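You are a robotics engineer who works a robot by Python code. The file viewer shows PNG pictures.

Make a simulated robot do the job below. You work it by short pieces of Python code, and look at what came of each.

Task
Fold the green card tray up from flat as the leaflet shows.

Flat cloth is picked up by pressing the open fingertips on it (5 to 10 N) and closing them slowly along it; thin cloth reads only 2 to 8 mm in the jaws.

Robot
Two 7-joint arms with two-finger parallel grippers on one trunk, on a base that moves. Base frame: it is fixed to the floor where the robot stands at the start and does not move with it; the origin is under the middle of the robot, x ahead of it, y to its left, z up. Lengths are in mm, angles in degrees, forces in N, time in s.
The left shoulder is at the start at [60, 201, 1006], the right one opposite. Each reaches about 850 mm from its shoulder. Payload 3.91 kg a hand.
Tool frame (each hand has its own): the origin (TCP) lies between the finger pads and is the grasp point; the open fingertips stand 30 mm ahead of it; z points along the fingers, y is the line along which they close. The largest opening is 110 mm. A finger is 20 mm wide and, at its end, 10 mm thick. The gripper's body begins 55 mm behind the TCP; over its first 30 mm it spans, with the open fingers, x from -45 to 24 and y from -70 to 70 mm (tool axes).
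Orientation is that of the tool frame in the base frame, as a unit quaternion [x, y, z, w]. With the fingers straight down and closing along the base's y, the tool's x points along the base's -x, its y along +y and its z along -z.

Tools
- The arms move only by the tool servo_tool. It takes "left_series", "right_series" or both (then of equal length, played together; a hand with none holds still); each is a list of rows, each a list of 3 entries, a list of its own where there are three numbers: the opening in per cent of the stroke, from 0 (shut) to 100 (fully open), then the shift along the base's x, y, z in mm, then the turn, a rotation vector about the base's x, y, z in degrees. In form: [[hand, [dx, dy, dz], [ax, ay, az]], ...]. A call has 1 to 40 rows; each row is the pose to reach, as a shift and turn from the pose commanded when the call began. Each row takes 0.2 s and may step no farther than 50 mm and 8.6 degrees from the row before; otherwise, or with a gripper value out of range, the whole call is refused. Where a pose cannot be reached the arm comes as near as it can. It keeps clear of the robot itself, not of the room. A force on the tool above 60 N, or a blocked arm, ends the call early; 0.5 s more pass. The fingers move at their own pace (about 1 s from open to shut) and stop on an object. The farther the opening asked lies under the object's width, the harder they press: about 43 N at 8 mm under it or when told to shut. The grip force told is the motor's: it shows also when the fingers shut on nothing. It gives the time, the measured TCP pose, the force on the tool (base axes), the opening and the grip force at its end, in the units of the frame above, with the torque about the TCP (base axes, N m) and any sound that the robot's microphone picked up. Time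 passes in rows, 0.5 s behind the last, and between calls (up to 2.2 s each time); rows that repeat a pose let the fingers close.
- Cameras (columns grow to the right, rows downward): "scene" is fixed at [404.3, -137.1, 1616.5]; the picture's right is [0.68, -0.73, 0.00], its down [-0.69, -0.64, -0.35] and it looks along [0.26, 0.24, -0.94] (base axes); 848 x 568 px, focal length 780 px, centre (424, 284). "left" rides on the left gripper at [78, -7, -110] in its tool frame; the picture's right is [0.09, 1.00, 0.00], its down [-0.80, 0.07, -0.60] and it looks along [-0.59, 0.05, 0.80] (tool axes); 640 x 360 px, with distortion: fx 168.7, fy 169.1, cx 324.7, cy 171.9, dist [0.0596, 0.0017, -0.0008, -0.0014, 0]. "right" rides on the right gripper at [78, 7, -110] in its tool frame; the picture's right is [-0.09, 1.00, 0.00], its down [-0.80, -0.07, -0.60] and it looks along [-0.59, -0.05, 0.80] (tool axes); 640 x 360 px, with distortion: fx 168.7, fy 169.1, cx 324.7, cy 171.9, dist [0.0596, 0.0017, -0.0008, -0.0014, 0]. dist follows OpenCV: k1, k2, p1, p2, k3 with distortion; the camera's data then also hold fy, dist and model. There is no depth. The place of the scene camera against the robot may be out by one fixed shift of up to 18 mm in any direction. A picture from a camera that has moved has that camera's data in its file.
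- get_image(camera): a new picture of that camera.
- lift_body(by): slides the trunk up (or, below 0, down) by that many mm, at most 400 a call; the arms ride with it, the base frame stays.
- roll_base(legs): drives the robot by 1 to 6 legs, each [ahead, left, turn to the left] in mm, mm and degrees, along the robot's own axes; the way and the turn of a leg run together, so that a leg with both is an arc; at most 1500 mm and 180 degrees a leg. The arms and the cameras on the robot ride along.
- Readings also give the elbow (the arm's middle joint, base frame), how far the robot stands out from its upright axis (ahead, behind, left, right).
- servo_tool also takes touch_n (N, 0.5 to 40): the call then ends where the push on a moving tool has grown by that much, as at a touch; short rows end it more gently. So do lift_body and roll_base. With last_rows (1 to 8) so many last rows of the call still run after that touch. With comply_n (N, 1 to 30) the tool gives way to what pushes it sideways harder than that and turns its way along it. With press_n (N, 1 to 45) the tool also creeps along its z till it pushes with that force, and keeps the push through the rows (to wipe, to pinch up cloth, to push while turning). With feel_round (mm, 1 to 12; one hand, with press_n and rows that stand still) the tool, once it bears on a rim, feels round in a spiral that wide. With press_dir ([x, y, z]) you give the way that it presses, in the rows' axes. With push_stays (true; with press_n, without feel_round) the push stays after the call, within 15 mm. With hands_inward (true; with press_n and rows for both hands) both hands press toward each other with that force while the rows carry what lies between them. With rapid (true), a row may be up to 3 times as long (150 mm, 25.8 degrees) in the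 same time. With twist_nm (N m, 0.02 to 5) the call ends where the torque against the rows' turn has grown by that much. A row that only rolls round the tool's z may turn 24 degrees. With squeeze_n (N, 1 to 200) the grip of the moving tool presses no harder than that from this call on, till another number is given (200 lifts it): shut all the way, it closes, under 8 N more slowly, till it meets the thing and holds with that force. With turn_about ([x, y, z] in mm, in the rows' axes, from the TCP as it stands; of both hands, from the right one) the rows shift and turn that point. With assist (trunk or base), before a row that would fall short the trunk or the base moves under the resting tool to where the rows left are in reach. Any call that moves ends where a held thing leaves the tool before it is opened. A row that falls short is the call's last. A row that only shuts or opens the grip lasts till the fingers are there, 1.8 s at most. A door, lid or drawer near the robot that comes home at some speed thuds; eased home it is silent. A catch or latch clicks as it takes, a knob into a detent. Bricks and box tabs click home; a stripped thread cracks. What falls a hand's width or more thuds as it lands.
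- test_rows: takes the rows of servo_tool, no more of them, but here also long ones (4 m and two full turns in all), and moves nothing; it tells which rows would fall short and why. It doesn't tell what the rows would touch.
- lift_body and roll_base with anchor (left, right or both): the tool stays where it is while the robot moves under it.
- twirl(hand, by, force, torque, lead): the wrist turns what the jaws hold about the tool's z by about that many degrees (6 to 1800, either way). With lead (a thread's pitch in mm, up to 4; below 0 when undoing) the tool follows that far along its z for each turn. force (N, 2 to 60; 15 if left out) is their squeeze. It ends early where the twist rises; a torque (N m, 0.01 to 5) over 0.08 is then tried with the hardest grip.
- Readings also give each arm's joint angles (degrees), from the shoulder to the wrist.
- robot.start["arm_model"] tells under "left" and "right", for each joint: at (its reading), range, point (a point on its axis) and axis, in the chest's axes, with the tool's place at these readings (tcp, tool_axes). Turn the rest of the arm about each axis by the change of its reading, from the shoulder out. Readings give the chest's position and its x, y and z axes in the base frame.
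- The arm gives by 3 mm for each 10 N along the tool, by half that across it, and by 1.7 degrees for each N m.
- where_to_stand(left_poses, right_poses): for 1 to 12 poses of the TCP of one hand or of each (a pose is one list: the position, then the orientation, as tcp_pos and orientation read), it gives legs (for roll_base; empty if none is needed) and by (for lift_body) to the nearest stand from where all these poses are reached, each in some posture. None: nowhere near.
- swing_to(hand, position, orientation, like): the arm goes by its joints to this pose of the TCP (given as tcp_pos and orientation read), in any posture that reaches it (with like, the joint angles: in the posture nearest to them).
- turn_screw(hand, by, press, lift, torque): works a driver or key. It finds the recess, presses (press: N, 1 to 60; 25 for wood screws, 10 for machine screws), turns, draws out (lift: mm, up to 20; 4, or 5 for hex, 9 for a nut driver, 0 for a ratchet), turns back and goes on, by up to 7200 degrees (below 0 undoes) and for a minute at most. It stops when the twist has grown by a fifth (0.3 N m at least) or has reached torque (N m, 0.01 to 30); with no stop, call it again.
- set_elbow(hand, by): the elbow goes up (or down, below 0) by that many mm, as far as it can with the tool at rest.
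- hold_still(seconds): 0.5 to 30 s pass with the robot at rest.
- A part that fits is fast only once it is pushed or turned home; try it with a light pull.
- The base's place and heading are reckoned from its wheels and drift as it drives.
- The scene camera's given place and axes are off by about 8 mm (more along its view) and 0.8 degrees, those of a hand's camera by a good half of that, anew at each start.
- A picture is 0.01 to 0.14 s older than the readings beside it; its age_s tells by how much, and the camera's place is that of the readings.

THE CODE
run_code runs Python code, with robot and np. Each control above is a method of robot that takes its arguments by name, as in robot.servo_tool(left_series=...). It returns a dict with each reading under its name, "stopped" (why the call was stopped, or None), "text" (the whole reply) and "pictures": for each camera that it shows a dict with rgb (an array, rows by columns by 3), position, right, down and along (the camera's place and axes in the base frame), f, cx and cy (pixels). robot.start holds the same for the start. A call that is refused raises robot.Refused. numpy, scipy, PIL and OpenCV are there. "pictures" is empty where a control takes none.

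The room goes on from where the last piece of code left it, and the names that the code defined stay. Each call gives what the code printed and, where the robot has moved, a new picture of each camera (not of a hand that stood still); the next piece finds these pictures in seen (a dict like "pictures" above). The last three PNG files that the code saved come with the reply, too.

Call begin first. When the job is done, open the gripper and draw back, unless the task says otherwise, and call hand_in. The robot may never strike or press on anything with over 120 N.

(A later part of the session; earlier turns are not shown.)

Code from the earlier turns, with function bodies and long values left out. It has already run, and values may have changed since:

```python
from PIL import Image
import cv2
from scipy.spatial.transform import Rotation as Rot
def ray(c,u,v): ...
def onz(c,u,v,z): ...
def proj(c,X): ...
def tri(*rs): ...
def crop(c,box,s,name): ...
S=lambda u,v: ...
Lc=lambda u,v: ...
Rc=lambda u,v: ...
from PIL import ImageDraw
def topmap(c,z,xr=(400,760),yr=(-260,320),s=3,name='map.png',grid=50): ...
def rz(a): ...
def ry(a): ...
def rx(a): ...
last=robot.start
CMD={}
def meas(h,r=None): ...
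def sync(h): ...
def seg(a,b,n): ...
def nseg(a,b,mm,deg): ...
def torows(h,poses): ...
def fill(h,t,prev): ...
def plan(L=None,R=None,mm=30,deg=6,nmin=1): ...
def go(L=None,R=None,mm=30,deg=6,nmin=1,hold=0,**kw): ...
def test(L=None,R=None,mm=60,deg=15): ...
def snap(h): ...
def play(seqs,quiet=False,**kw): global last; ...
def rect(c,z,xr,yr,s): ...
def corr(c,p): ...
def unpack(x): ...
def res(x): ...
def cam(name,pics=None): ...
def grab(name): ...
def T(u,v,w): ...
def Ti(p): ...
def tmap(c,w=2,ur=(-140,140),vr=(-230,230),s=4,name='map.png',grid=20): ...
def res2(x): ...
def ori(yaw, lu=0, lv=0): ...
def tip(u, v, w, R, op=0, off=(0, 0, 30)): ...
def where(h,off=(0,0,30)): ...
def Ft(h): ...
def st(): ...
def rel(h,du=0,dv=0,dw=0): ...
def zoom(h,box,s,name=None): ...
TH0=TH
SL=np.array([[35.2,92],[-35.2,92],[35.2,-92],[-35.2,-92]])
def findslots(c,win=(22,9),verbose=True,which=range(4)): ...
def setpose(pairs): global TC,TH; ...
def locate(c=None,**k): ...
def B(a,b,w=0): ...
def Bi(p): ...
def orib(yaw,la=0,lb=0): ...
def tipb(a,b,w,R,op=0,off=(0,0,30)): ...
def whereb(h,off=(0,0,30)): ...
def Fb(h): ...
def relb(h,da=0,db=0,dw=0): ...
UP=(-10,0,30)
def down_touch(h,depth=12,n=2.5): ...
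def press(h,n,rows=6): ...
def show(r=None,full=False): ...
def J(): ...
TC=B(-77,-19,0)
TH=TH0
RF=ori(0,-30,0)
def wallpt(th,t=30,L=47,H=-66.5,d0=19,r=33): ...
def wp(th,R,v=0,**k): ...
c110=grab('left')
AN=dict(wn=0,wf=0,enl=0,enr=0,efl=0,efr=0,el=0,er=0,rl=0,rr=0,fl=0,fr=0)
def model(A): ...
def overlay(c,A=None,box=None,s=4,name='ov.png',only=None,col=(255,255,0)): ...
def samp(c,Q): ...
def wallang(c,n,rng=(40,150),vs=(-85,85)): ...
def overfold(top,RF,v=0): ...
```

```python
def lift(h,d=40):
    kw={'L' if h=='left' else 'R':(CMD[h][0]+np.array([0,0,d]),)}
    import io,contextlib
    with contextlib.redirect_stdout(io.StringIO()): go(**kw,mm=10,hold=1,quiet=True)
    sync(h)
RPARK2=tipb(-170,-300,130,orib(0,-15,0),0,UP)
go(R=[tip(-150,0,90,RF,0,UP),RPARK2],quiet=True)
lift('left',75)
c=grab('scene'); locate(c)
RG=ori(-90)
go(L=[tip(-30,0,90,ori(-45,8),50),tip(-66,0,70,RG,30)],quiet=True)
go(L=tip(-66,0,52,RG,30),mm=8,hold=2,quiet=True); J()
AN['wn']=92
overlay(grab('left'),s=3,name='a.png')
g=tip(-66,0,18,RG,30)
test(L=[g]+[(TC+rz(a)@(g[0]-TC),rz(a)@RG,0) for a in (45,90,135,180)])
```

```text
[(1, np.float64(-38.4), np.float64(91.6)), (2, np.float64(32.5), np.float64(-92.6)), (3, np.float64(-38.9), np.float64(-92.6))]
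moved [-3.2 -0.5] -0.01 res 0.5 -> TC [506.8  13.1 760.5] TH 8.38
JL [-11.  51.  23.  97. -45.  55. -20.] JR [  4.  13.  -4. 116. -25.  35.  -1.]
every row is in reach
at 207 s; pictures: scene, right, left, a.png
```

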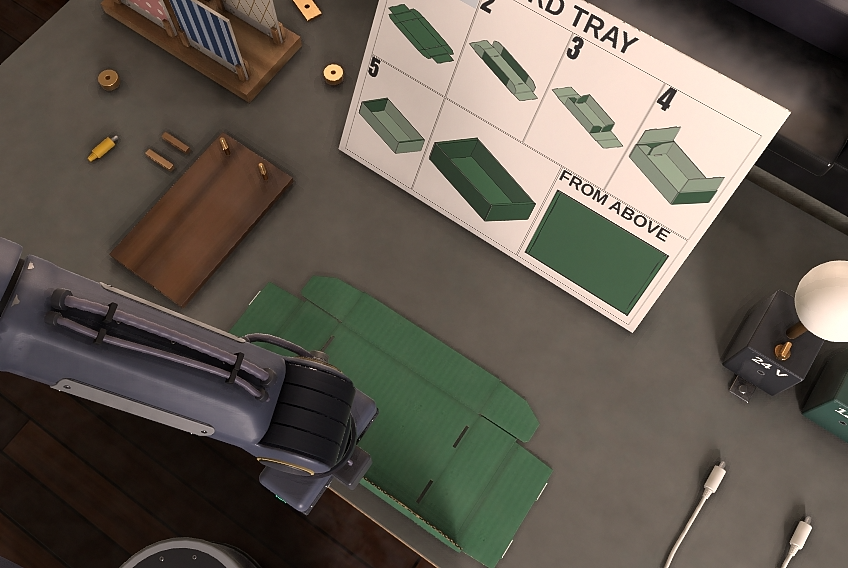

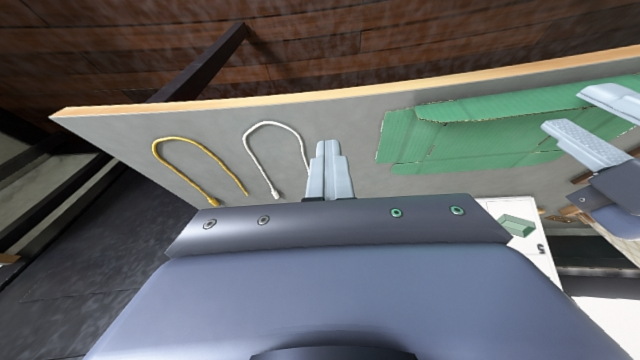

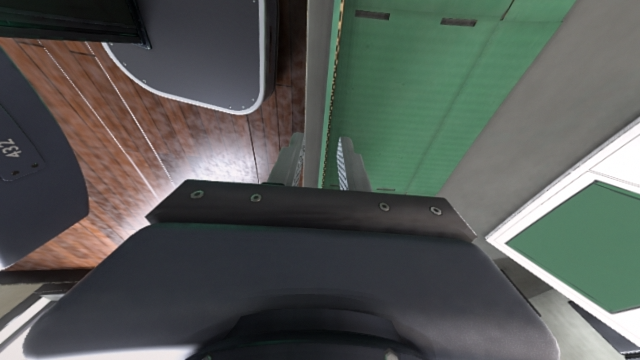

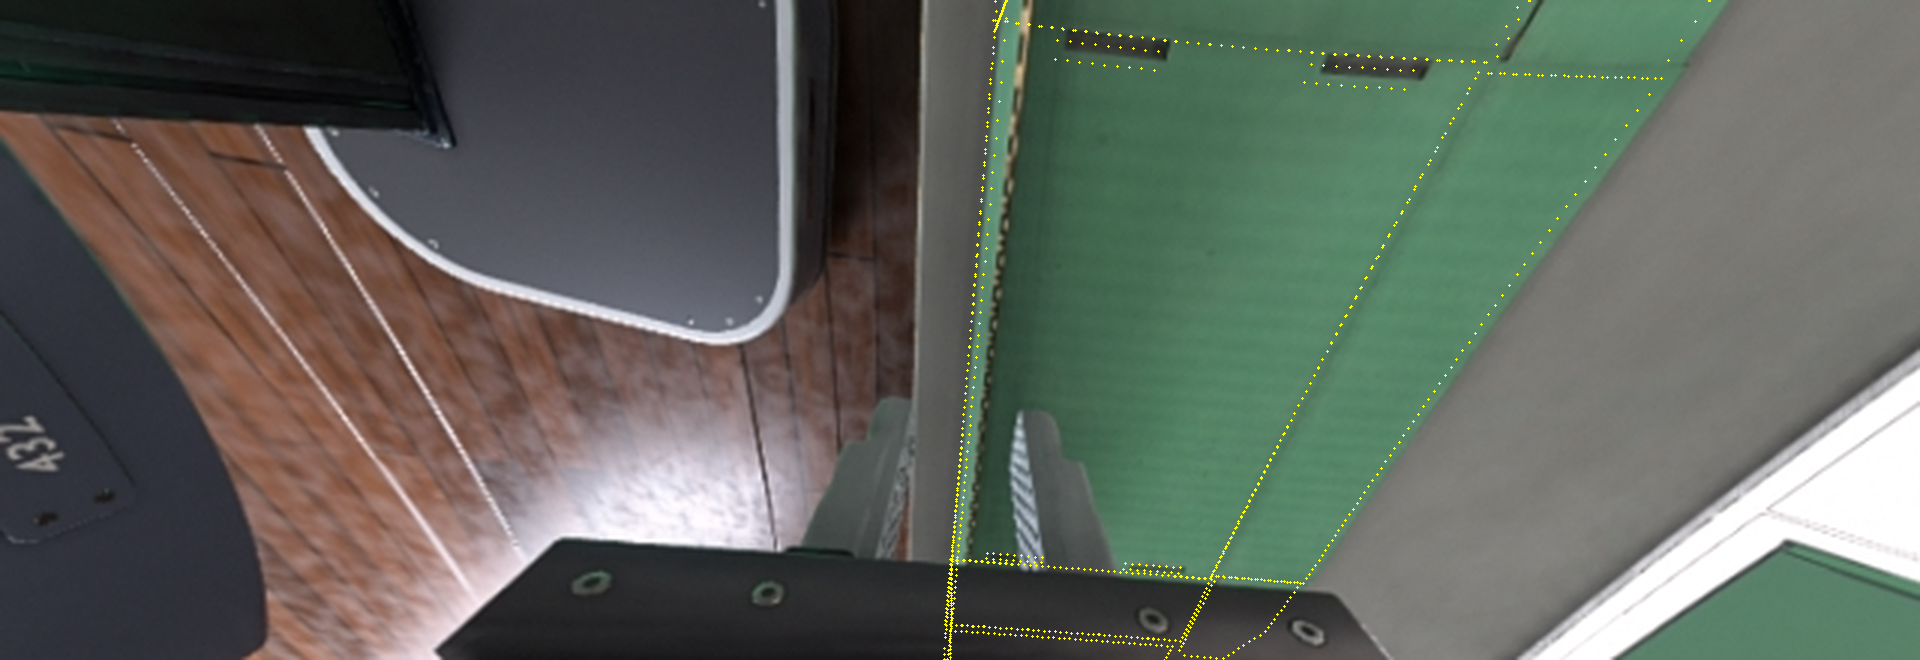

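```python
go(L=tip(-64.5,0,20,RG,30),mm=6,quiet=True)
go(L=(None,None,0),nmin=4,hold=4,squeeze_n=15,quiet=True); print(last['left_opening'],last['left_grip_force'],Fb('left'))
def carry(h,newC,dth,mm=10,deg=5,via=None):
    # move the pinched tray: centre to newC, turned by dth
    global TC,TH
    p0,R0,o=CMD[h]; rad=np.linalg.norm((p0-TC)[:2]); 
    n=int(max(np.ceil(abs(dth)/deg),np.ceil((np.linalg.norm(newC-TC)+rad*np.radians(abs(dth)))/mm),2))+2
    seq=[]
    for k in range(1,n+1):
        f=k/n; f=0.75*f+0.25*(3*f*f-2*f**3); Rr=rz(dth*f)
        seq.append([TC+(newC-TC)*f+Rr@(p0-TC),Rr@R0,o])
    play({h:seq+[seq[-1]]},quiet=True)
    TC=np.array(newC,float); TH+=dth
    print('carried',last['stopped'],last[h+'_opening'],Fb(h))
carry('left',B(-66,-15),90)
```

```text
1.6 14.4 [0.2 0.1 2.4]
carried None 1.6 [0.1 0.5 0.3]
at 215 s; pictures: scene, left
```

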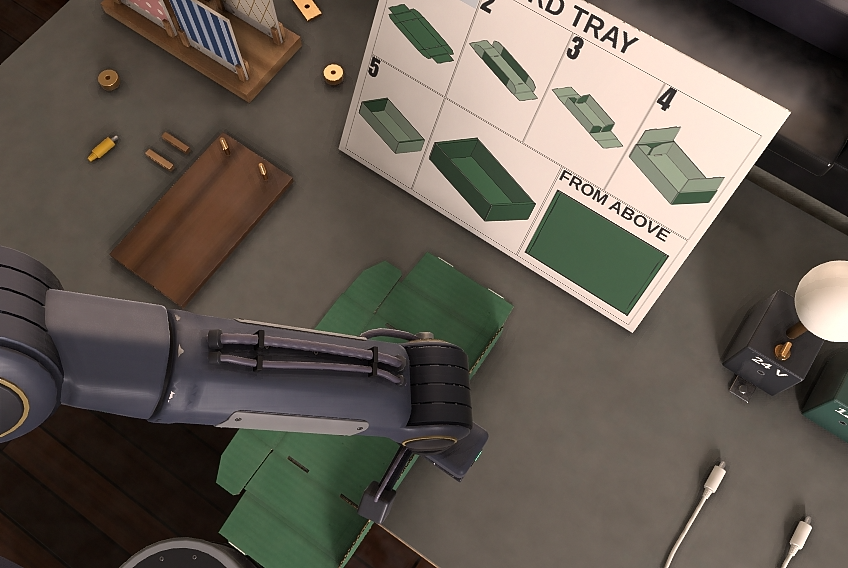

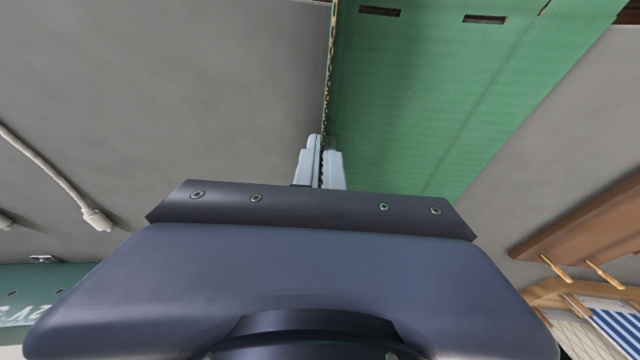

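```python
carry('left',B(-76,-15),TH0+180-TH)
go(L=(None,None,30),nmin=3,hold=2,quiet=True)
lift('left',60)
go(L=[tipb(-20,20,110,orib(45,0),40),tipb(-50,140,130,orib(0,0),80)],quiet=True)
def flip180():
    global TH,AN
    TH=(TH-180+180)%360-180
    sw={'n':'f','f':'n','l':'r','r':'l'}; B2={}
    for k,v in AN.items():
        if k[0]=='w': B2['w'+sw[k[1]]]=v
        elif len(k)==3: B2['e'+sw[k[1]]+sw[k[2]]]=v
        else: B2[k[0]+sw[k[1]]]=v
    AN=B2
flip180(); c=grab('scene'); locate(c); locate(c); print(Bi(TC),wallang(c,'f')); J()
overlay(c,name='c.png',s=3)
```

```text
carried None 1.6 [-0.2  0.7 -0.2]
[(0, np.float64(33.7), np.float64(91.1)), (1, np.float64(-37.2), np.float64(91.6)), (2, np.float64(32.7), np.float64(-93.0)), (3, np.float64(-38.4), np.float64(-92.7))]
moved [-2.3 -0.8] -0.34 res 0.3 -> TC [499.8  11.8 760.5] TH 7.34
[(0, np.float64(35.4), np.float64(92.0)), (1, np.float64(-35.5), np.float64(92.1)), (2, np.float64(35.5), np.float64(-92.0)), (3, np.float64(-35.5), np.float64(-92.1))]
moved [-0. -0.] 0.02 res 0.3 -> TC [499.7  11.8 760.5] TH 7.36
[-78.3 -15.8   0. ] (np.float64(89.5), 16.0)
JL [ -7.  35.   3.  89. -24.  62.  30.] JR [  4.  13.  -4. 116. -25.  35.  -1.]
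at 228 s; pictures: scene, left, c.png
```

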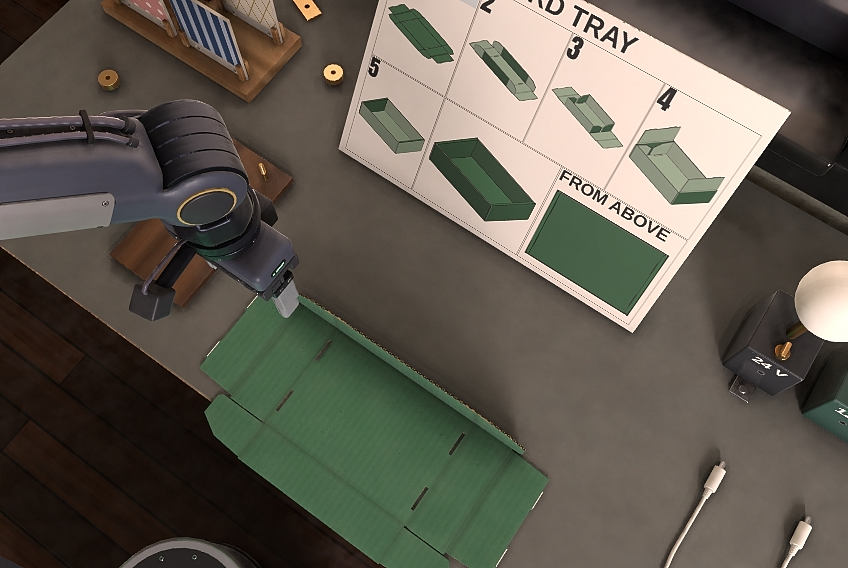

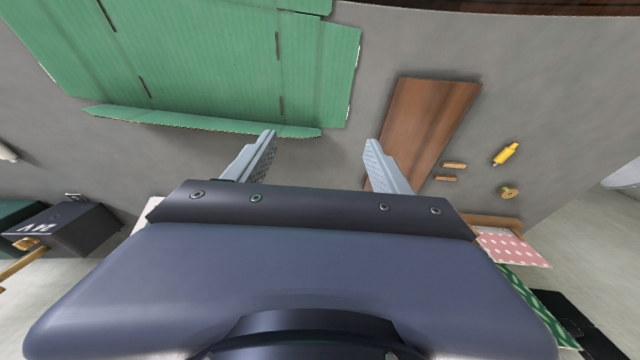

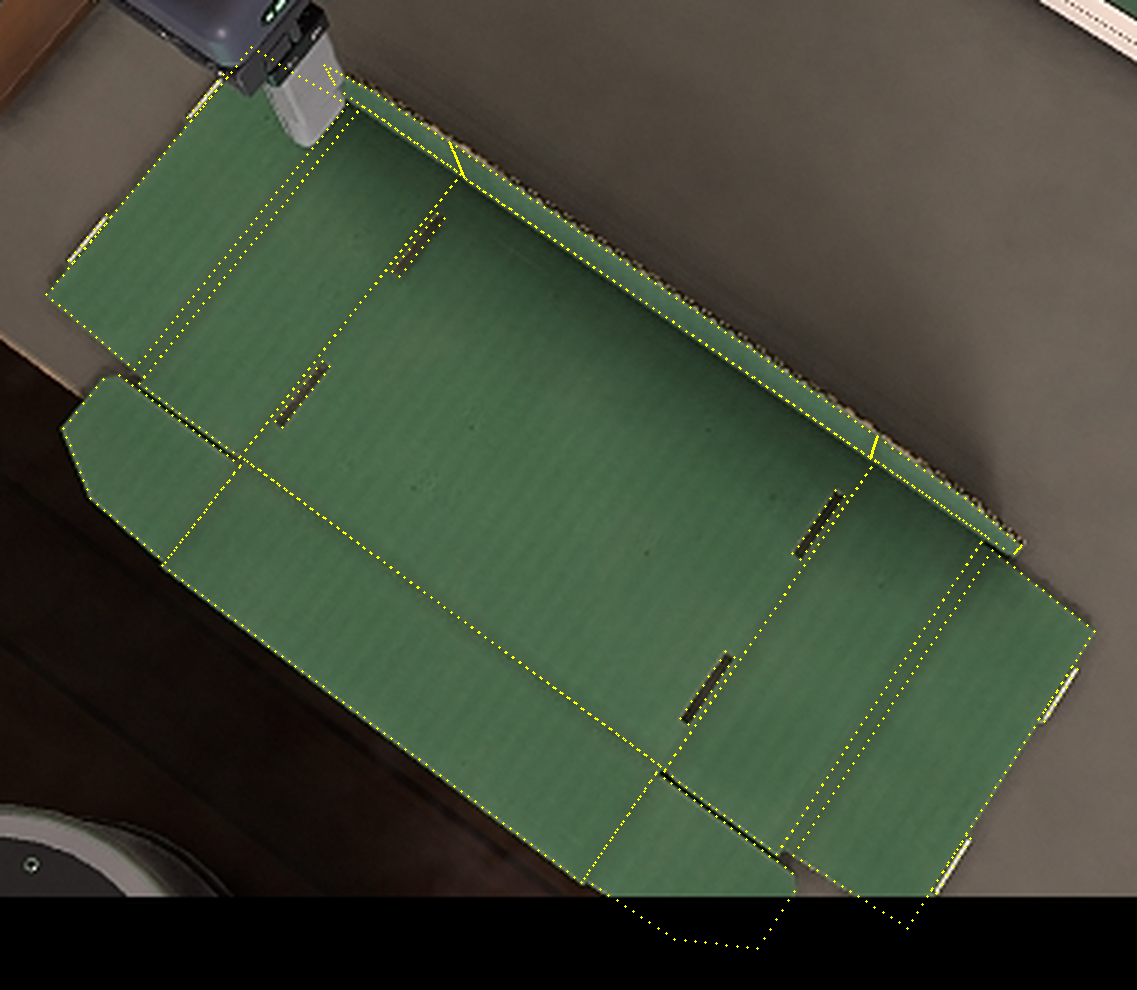

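```python
AN['wf']=90
RH=ori(0,22,0); RF=ori(0,-30,0)
go(L=[tip(-10,40,90,ori(0,12,0),80,UP),tip(5,0,40,RH,80,UP)],R=[tip(-140,-150,100,RF,0,UP),tip(-140,0,30,RF,0,UP)],quiet=True)
go(L=tip(5,0,7,RH,80,UP),mm=8,quiet=True)
down_touch('left'); press('left',16)
locate()
go(R=tip(-125,0,-22,RF,0,UP),mm=8,quiet=True)
go(R=tip(-106,0,-19,RF,0,UP),mm=3,quiet=True)
for th in (0,20,40,60):
    go(R=[wp(max(th-10,0),RF),wp(th,RF)],mm=2.5,hold=2,quiet=True); print(th,where('right',UP),Ft('right'),Ft('left'))
    if np.linalg.norm(Ft('right'))>10: break
else:
    overfold(133,RF)
locate(); print(wallang(grab('scene'),'n'),wallang(grab('scene'),'f'))
```

```text
stopped: stopped in row 9 (left hand): the force on the tool changed by as much
left press [-2.8  2.  16.5]
slot 0 skip 18.3 17.7
[(1, np.float64(-35.4), np.float64(92.0)), (2, np.float64(35.5), np.float64(-92.1)), (3, np.float64(-35.4), np.float64(-92.1))]
moved [-0.  -0.1] 0.06 res 0.3 -> TC [499.7  11.7 760.5] TH 7.42
0 [-102.9    0.7  -14. ] [0.7 0.5 0. ] [-3.9  1.1 15.2]
20 [-101.6    0.9    1.4] [-3.7 -0.5 -1.7] [-2.9  0.9 15.8]
40 [-94.7   0.7  19.2] [-2.   0.3 -1.8] [-1.4  1.  15.9]
60 [-82.4   0.1  30.3] [-2.6  0.8 -2. ] [-2.3  0.7 15.1]
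[-45.1  -0.2  29. ] [-1.6  1.4  2.4] (np.float64(127.5), 9.5)
(np.float64(86.0), 21.6) (np.float64(84.5), 18.4)
slot 0 skip 34.3 17.7
[(1, np.float64(-34.7), np.float64(91.8)), (2, np.float64(36.4), np.float64(-92.3)), (3, np.float64(-35.4), np.float64(-92.3))]
moved [ 0.5 -0.3] -0.01 res 0.7 -> TC [500.3  11.5 760.5] TH 7.41
(np.float64(83.5), 18.0) (np.float64(145.5), 5.5)
at 257 s; pictures: scene, right, left
```

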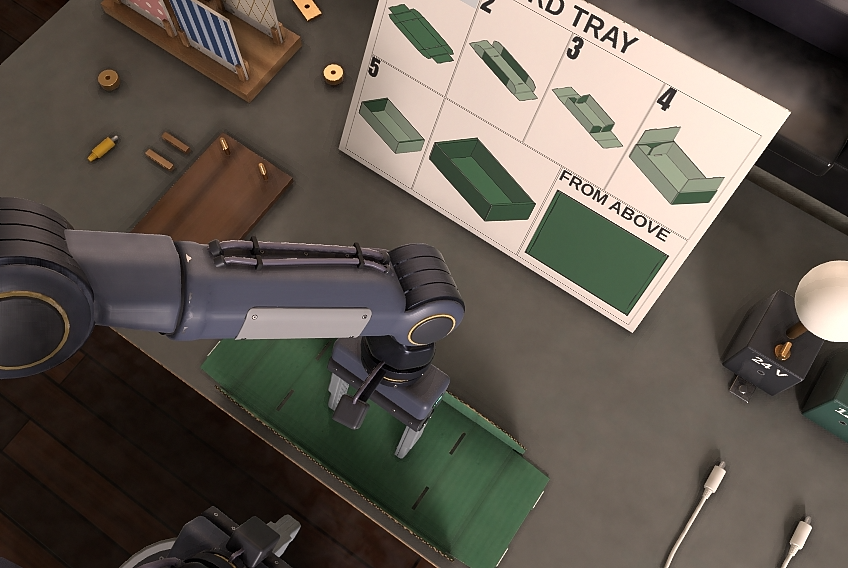

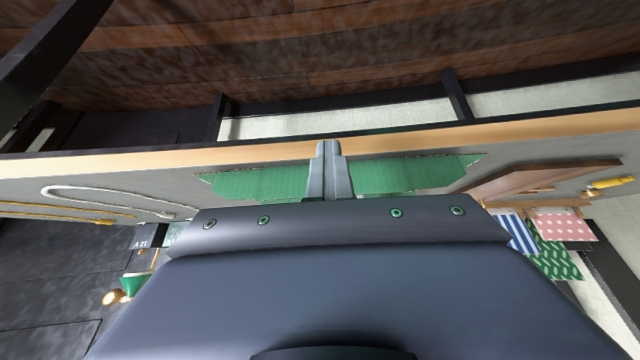

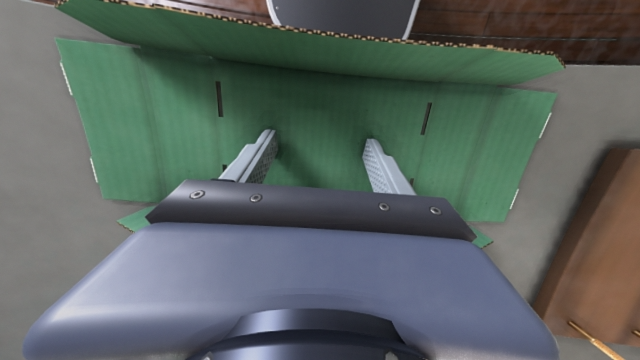

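```python
overfold(134.5,RF)
```

```text
[-43.1  -0.   27. ] [-3.2  0.2  1. ] (np.float64(132.0), 8.2)
(np.float64(92.0), 19.5) (np.float64(90.5), 14.6)
at 269 s; pictures: scene
```

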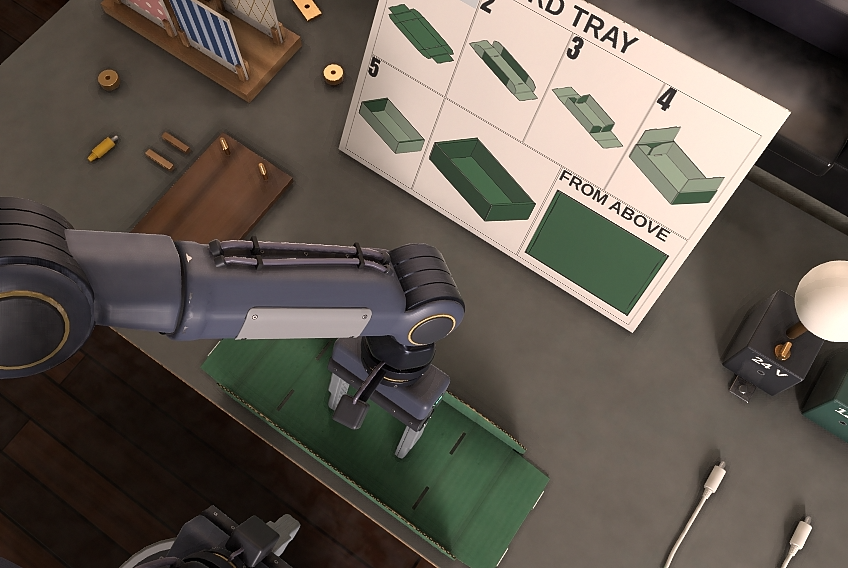

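```python
AN['wn']=91
go(R=[tip(-150,0,90,RF,0,UP),RPARK2],quiet=True)
lift('left',85)
OUT=(10,0,30)
RH=ori(-90,0,20)
go(L=[tip(0,40,90,ori(-45,5,8),60,OUT),tip(0,50,65,RH,60,OUT)],quiet=True)
locate()
go(L=tip(0,50,7,RH,60,OUT),mm=10,quiet=True)
down_touch('left'); press('left',14)
locate()
RP=ori(90)
go(R=[tip(-90,-180,90,ori(45),0),tip(-85,-132,60,RP,0)],quiet=True)
go(R=tip(-85,-132,18,RP,0),mm=8,hold=2,quiet=True); J()
overlay(grab('right'),s=3,name='a.png')
```

```text
[(2, np.float64(36.0), np.float64(-92.3)), (3, np.float64(-35.4), np.float64(-92.3))]
moved [ 0.3 -0.3] 0.02 res 0.5 -> TC [500.6  11.2 760.5] TH 7.43
  stopped: stopped in row 5 (left hand): the force on the tool changed by as much
left press [-0.7  1.7 13.2]
[(2, np.float64(35.7), np.float64(-92.6)), (3, np.float64(-35.5), np.float64(-92.6))]
moved [ 0.  -0.6] 0.03 res 0.4 -> TC [500.7  10.7 760.5] TH 7.46
!! off right [-0.5 -0.9  2.9] 0.8 F 0.7348469228349533
JL [ 12.  53.  27.  97. -38.  36. -46.] JR [  1.  42.  15. 109. -47.  44. -49.]
at 290 s; pictures: scene, right, left, a.png
```

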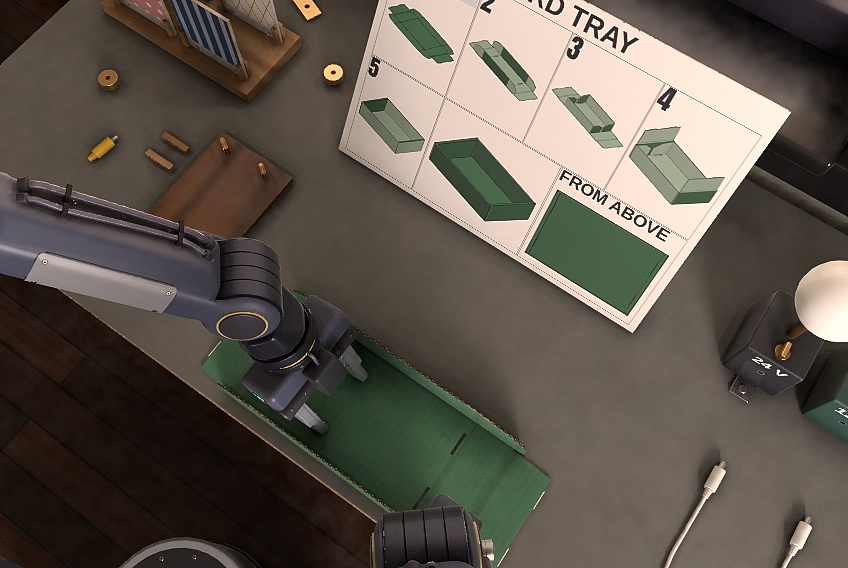

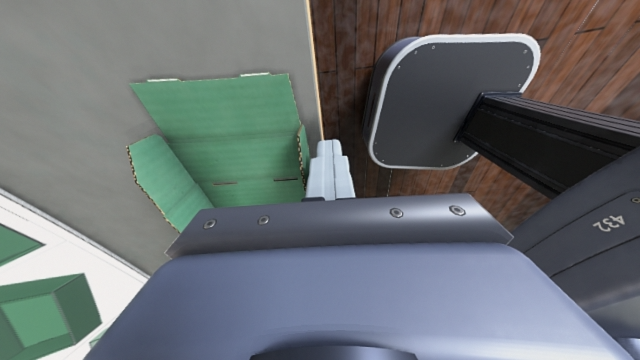

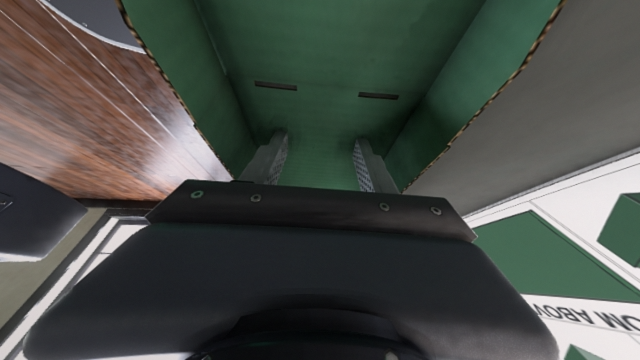

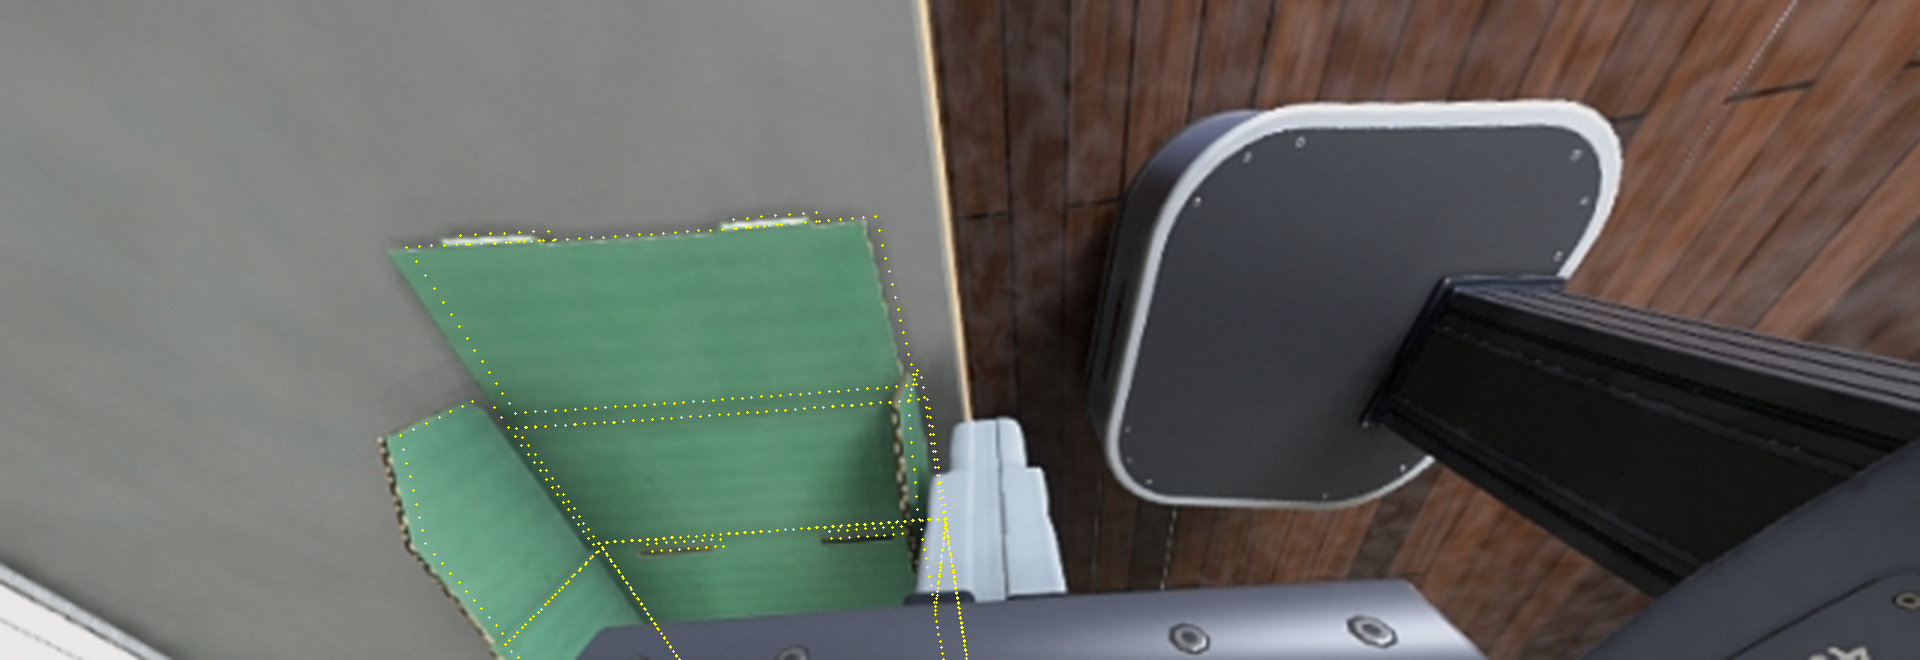

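```python
def play(seqs,quiet=False,**kw):
    global last
    n=len(next(iter(seqs.values())))
    for i in range(0,n,40):
        args={h+'_series':torows(h,s[i:i+40]) for h,s in seqs.items()}
        last=robot.servo_tool(**args,**kw)
        for h,s in seqs.items():
            CMD[h]=[x.copy() if hasattr(x,'copy') else x for x in s[i:i+40][-1]]
        bad=False
        for h in seqs:
            p,R=meas(h); F=np.linalg.norm(last[h+'_ft_force']); dr=Rot.from_matrix(R@CMD[h][1].T).as_rotvec()
            e=np.linalg.norm(p-CMD[h][0]); ea=np.degrees(np.linalg.norm(dr))
            if not last['stopped'] and 'press_n' not in kw:
                if e>4.5+0.35*F or ea>3:
                    print('!! off',h,p-CMD[h][0],round(ea,1),'F',round(F,1)); sync(h); bad=True
                elif F<1.6:
                    CMD[h][0]=CMD[h][0]+0.25*(p-CMD[h][0]); CMD[h][1]=Rot.from_rotvec(0.25*dr).as_matrix()@CMD[h][1]
        if last['stopped'] or 'press_n' in kw or 'comply_n' in kw:
            for h in seqs: sync(h)
        show()
        if bad or last['stopped']: return last
    return last
def earpt(su,sv,b,r=36,gap=0):
    b=np.radians(b); g=np.array([-su*np.sin(b),sv*np.cos(b)]); n=np.array([su*np.cos(b),sv*np.sin(b)])
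    return np.array([su*66.5,sv*94])+r*g+(10*np.abs(n).sum()+0.8+gap)*n
def earfold(h,su,sv,R,top,b0=0,back=70):
    K='L' if h=='left' else 'R'
    bs=list(np.arange(b0,top-4,10))+[top]
    go(**{K:[tip(*earpt(su,sv,b),18,R,0) for b in bs]},mm=4,hold=3); print('top',where(h),Ft(h))
    c=grab(h)
    go(**{K:[tip(*earpt(su,sv,b),18,R,0) for b in np.arange(top-12,back-1,-12)]+[tip(*earpt(su,sv,back,gap=5),18,R,0)]},mm=5,hold=2)
    return c
def earang(c,n,m,rng=(20,150)):
    su=-1 if n=='n' else 1; sv=1 if m=='l' else -1; best=[]
    for b in np.arange(*rng,1.):
        pl=model({**AN,'e'+n+m:b})['e'+n+m]
        Q=np.vstack([np.linspace(pl[5],pl[4],70)[8:],np.linspace(pl[4],pl[3],50)])
        p=samp(c,Q); best.append((np.abs(np.diff(p[:,0])).mean()*(1 if (p[:,0]-p[:,1]).mean()>-12 else .3),b))
    best.sort(reverse=True); return best[0][1],round(float(best[0][0]),1)
c1=earfold('right',-1,-1,RP,130)
c2=grab('right'); print(earang(c1,'n','r'),earang(c2,'n','r'))
overlay(c1,dict(enr=128),s=3,name='a.png'); overlay(c2,dict(enr=88),s=3,name='b.png')
```

```text
top [-28.7 -84.7  16.6] [ 0.3 -1.4  0.9]
(np.float64(130.0), 1.9) (np.float64(110.0), 3.7)
at 299 s; pictures: scene, right, a.png, b.png
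```

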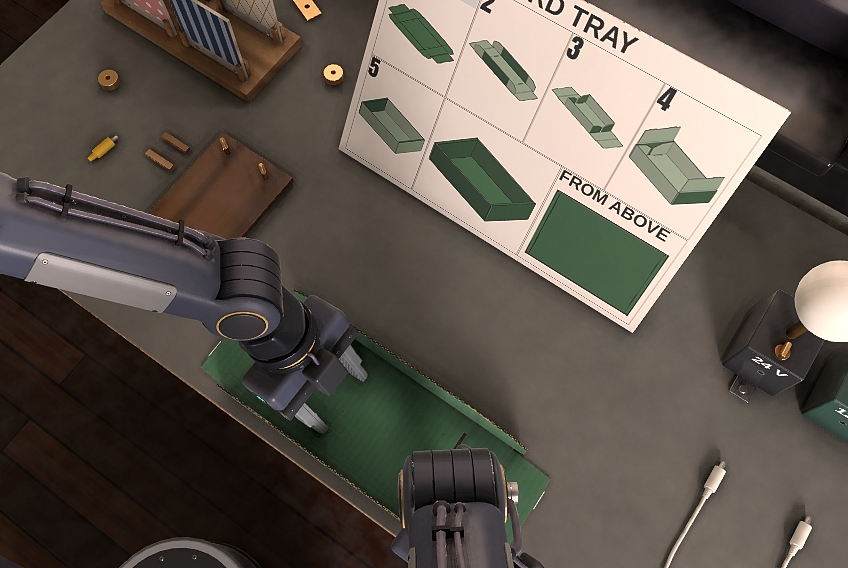

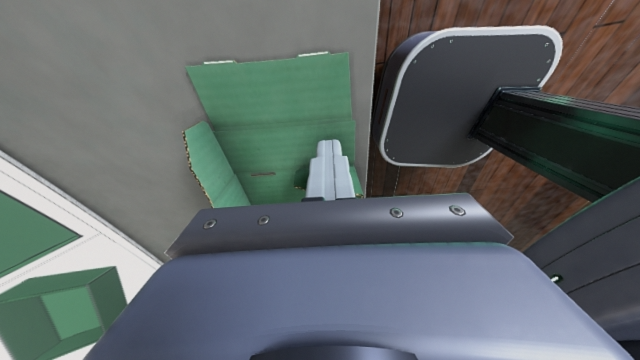

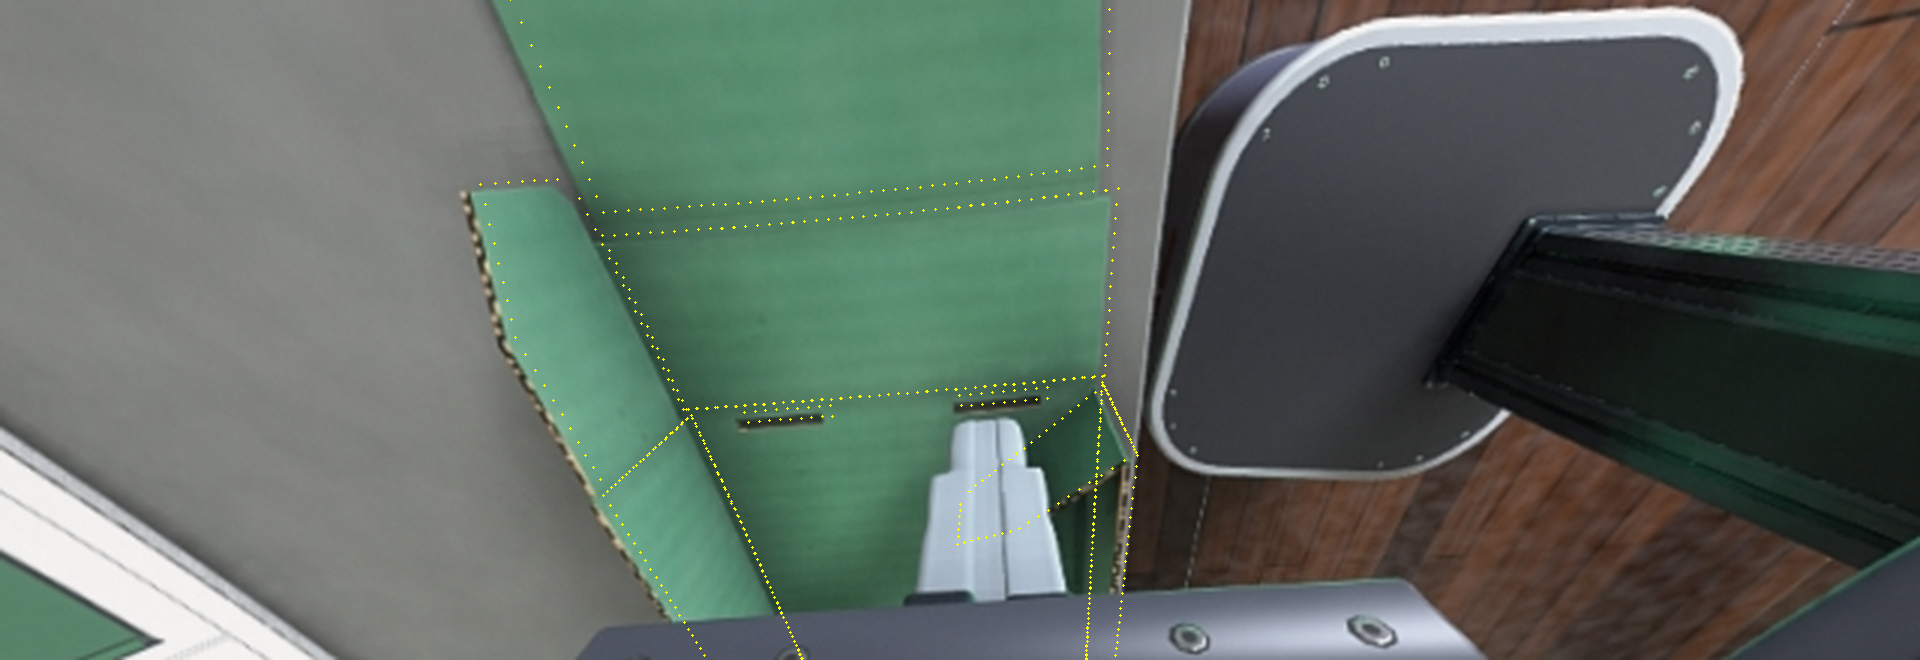

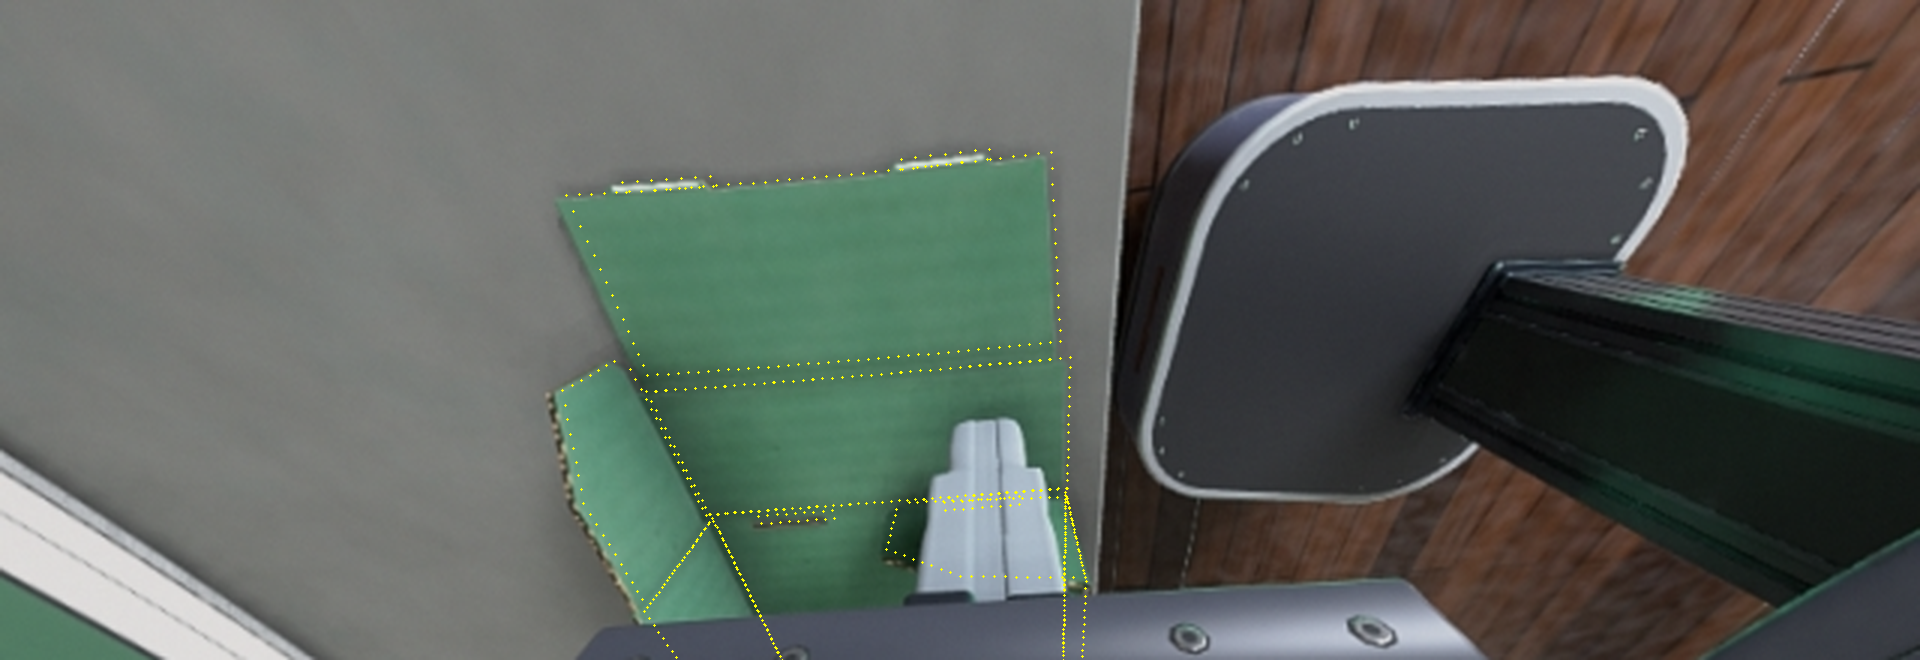

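```python
AN['enr']=90
go(R=[rel('right',0,-8,45),tip(85,-132,63,RP,0)])
go(R=tip(85,-132,18,RP,0),mm=8,hold=1)
c1=earfold('right',1,-1,RP,129)
go(R=[rel('right',0,-8,50),tip(0,-70,100,RP,60)],hold=2)
c2=grab('right'); print(earang(c2,'n','r'),earang(c2,'f','r'))
overlay(c2,dict(efr=90),s=3,name='b.png')
```

```text
top [ 29.4 -83.7  17.2] [-0.4 -0.6  0.4]
(np.float64(89.0), 7.1) (np.float64(83.0), 6.3)
at 313 s; pictures: scene, right, b.png
```

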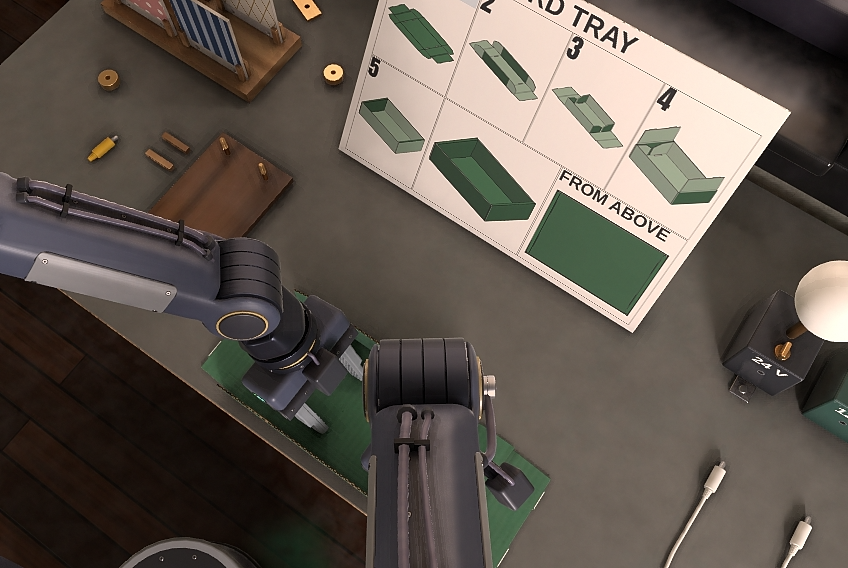

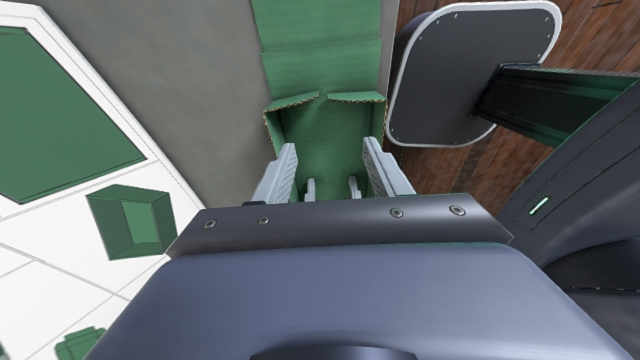

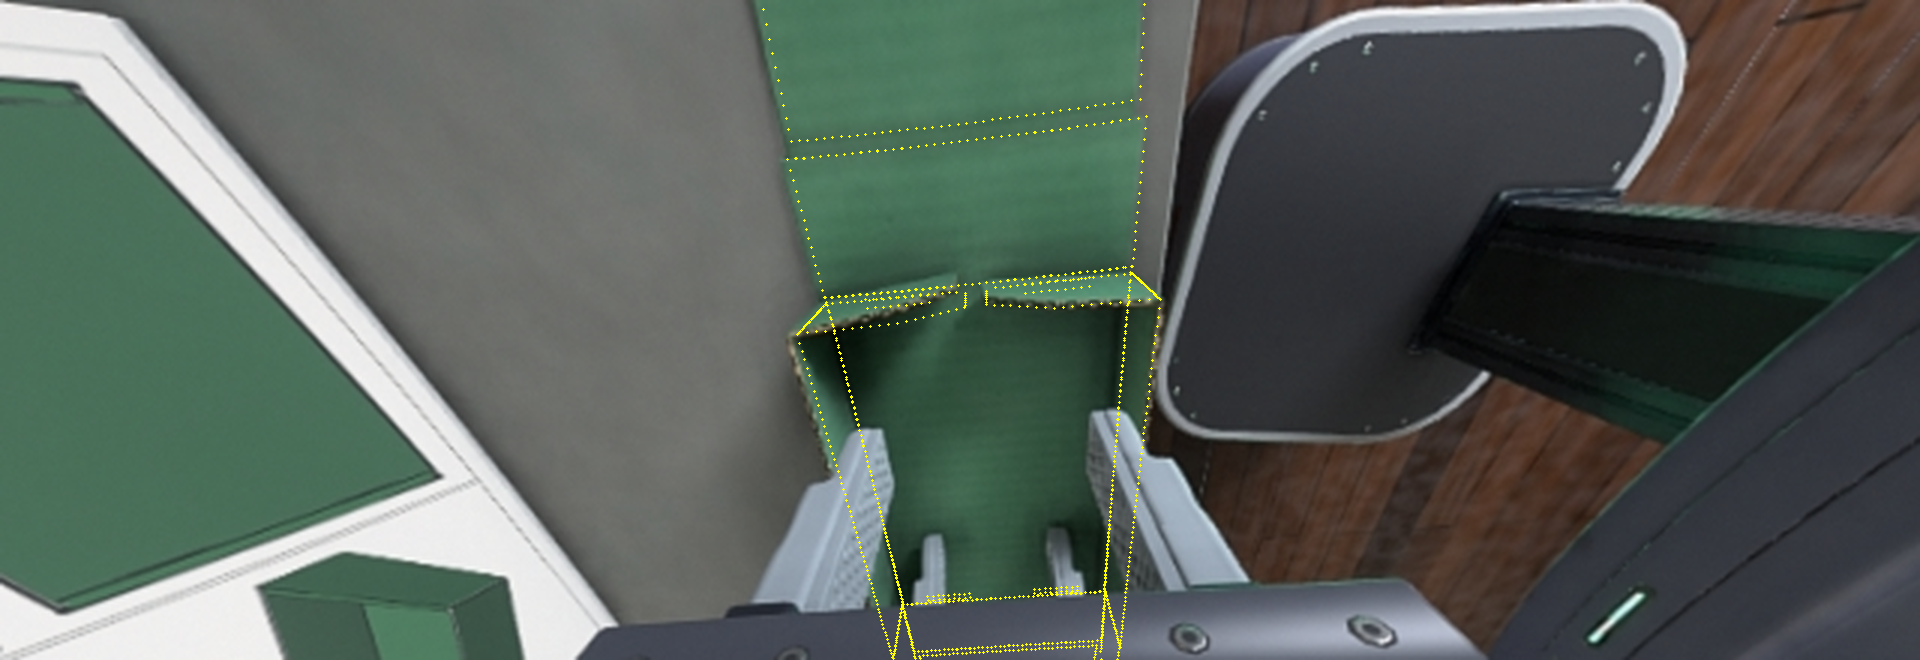

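```python
go(R=[tip(*earpt(1,-1,70,gap=6),70,RP,0)],hold=3)
go(R=tip(*earpt(1,-1,70,gap=6),18,RP,0),mm=8)
earfold('right',1,-1,RP,131,b0=70)
go(R=[rel('right',0,-8,50),tip(0,-70,100,RP,60)],hold=2)
c2=grab('right'); print(earang(c2,'n','r'),earang(c2,'f','r'))
lift('left',80)
LP=ori(-90)
go(L=[tip(-40,130,80,ori(-90,0,10),0),tip(-85,132,63,LP,0)])
RH2=ori(90,0,-12)
go(R=tip(0,-45,70,RH2,60,OUT))
go(R=tip(0,-45,7,RH2,60,OUT),mm=10)
down_touch('right'); press('right',14)
c=grab('scene'); overlay(c,dict(efr=88),s=3,name='c.png'); overlay(grab('left'),dict(efr=88),s=3,name='a.png')
```

```text
top [ 30.  -82.2  17.9] [-0.4 -1.3  1.1]
(np.float64(88.0), 6.6) (np.float64(88.0), 7.6)
  stopped: stopped in row 8 (right hand): the force on the tool changed by as muc
right press [-3.5 -0.7 14.4]
at 335 s; pictures: scene, right, left, c.png, a.png
```

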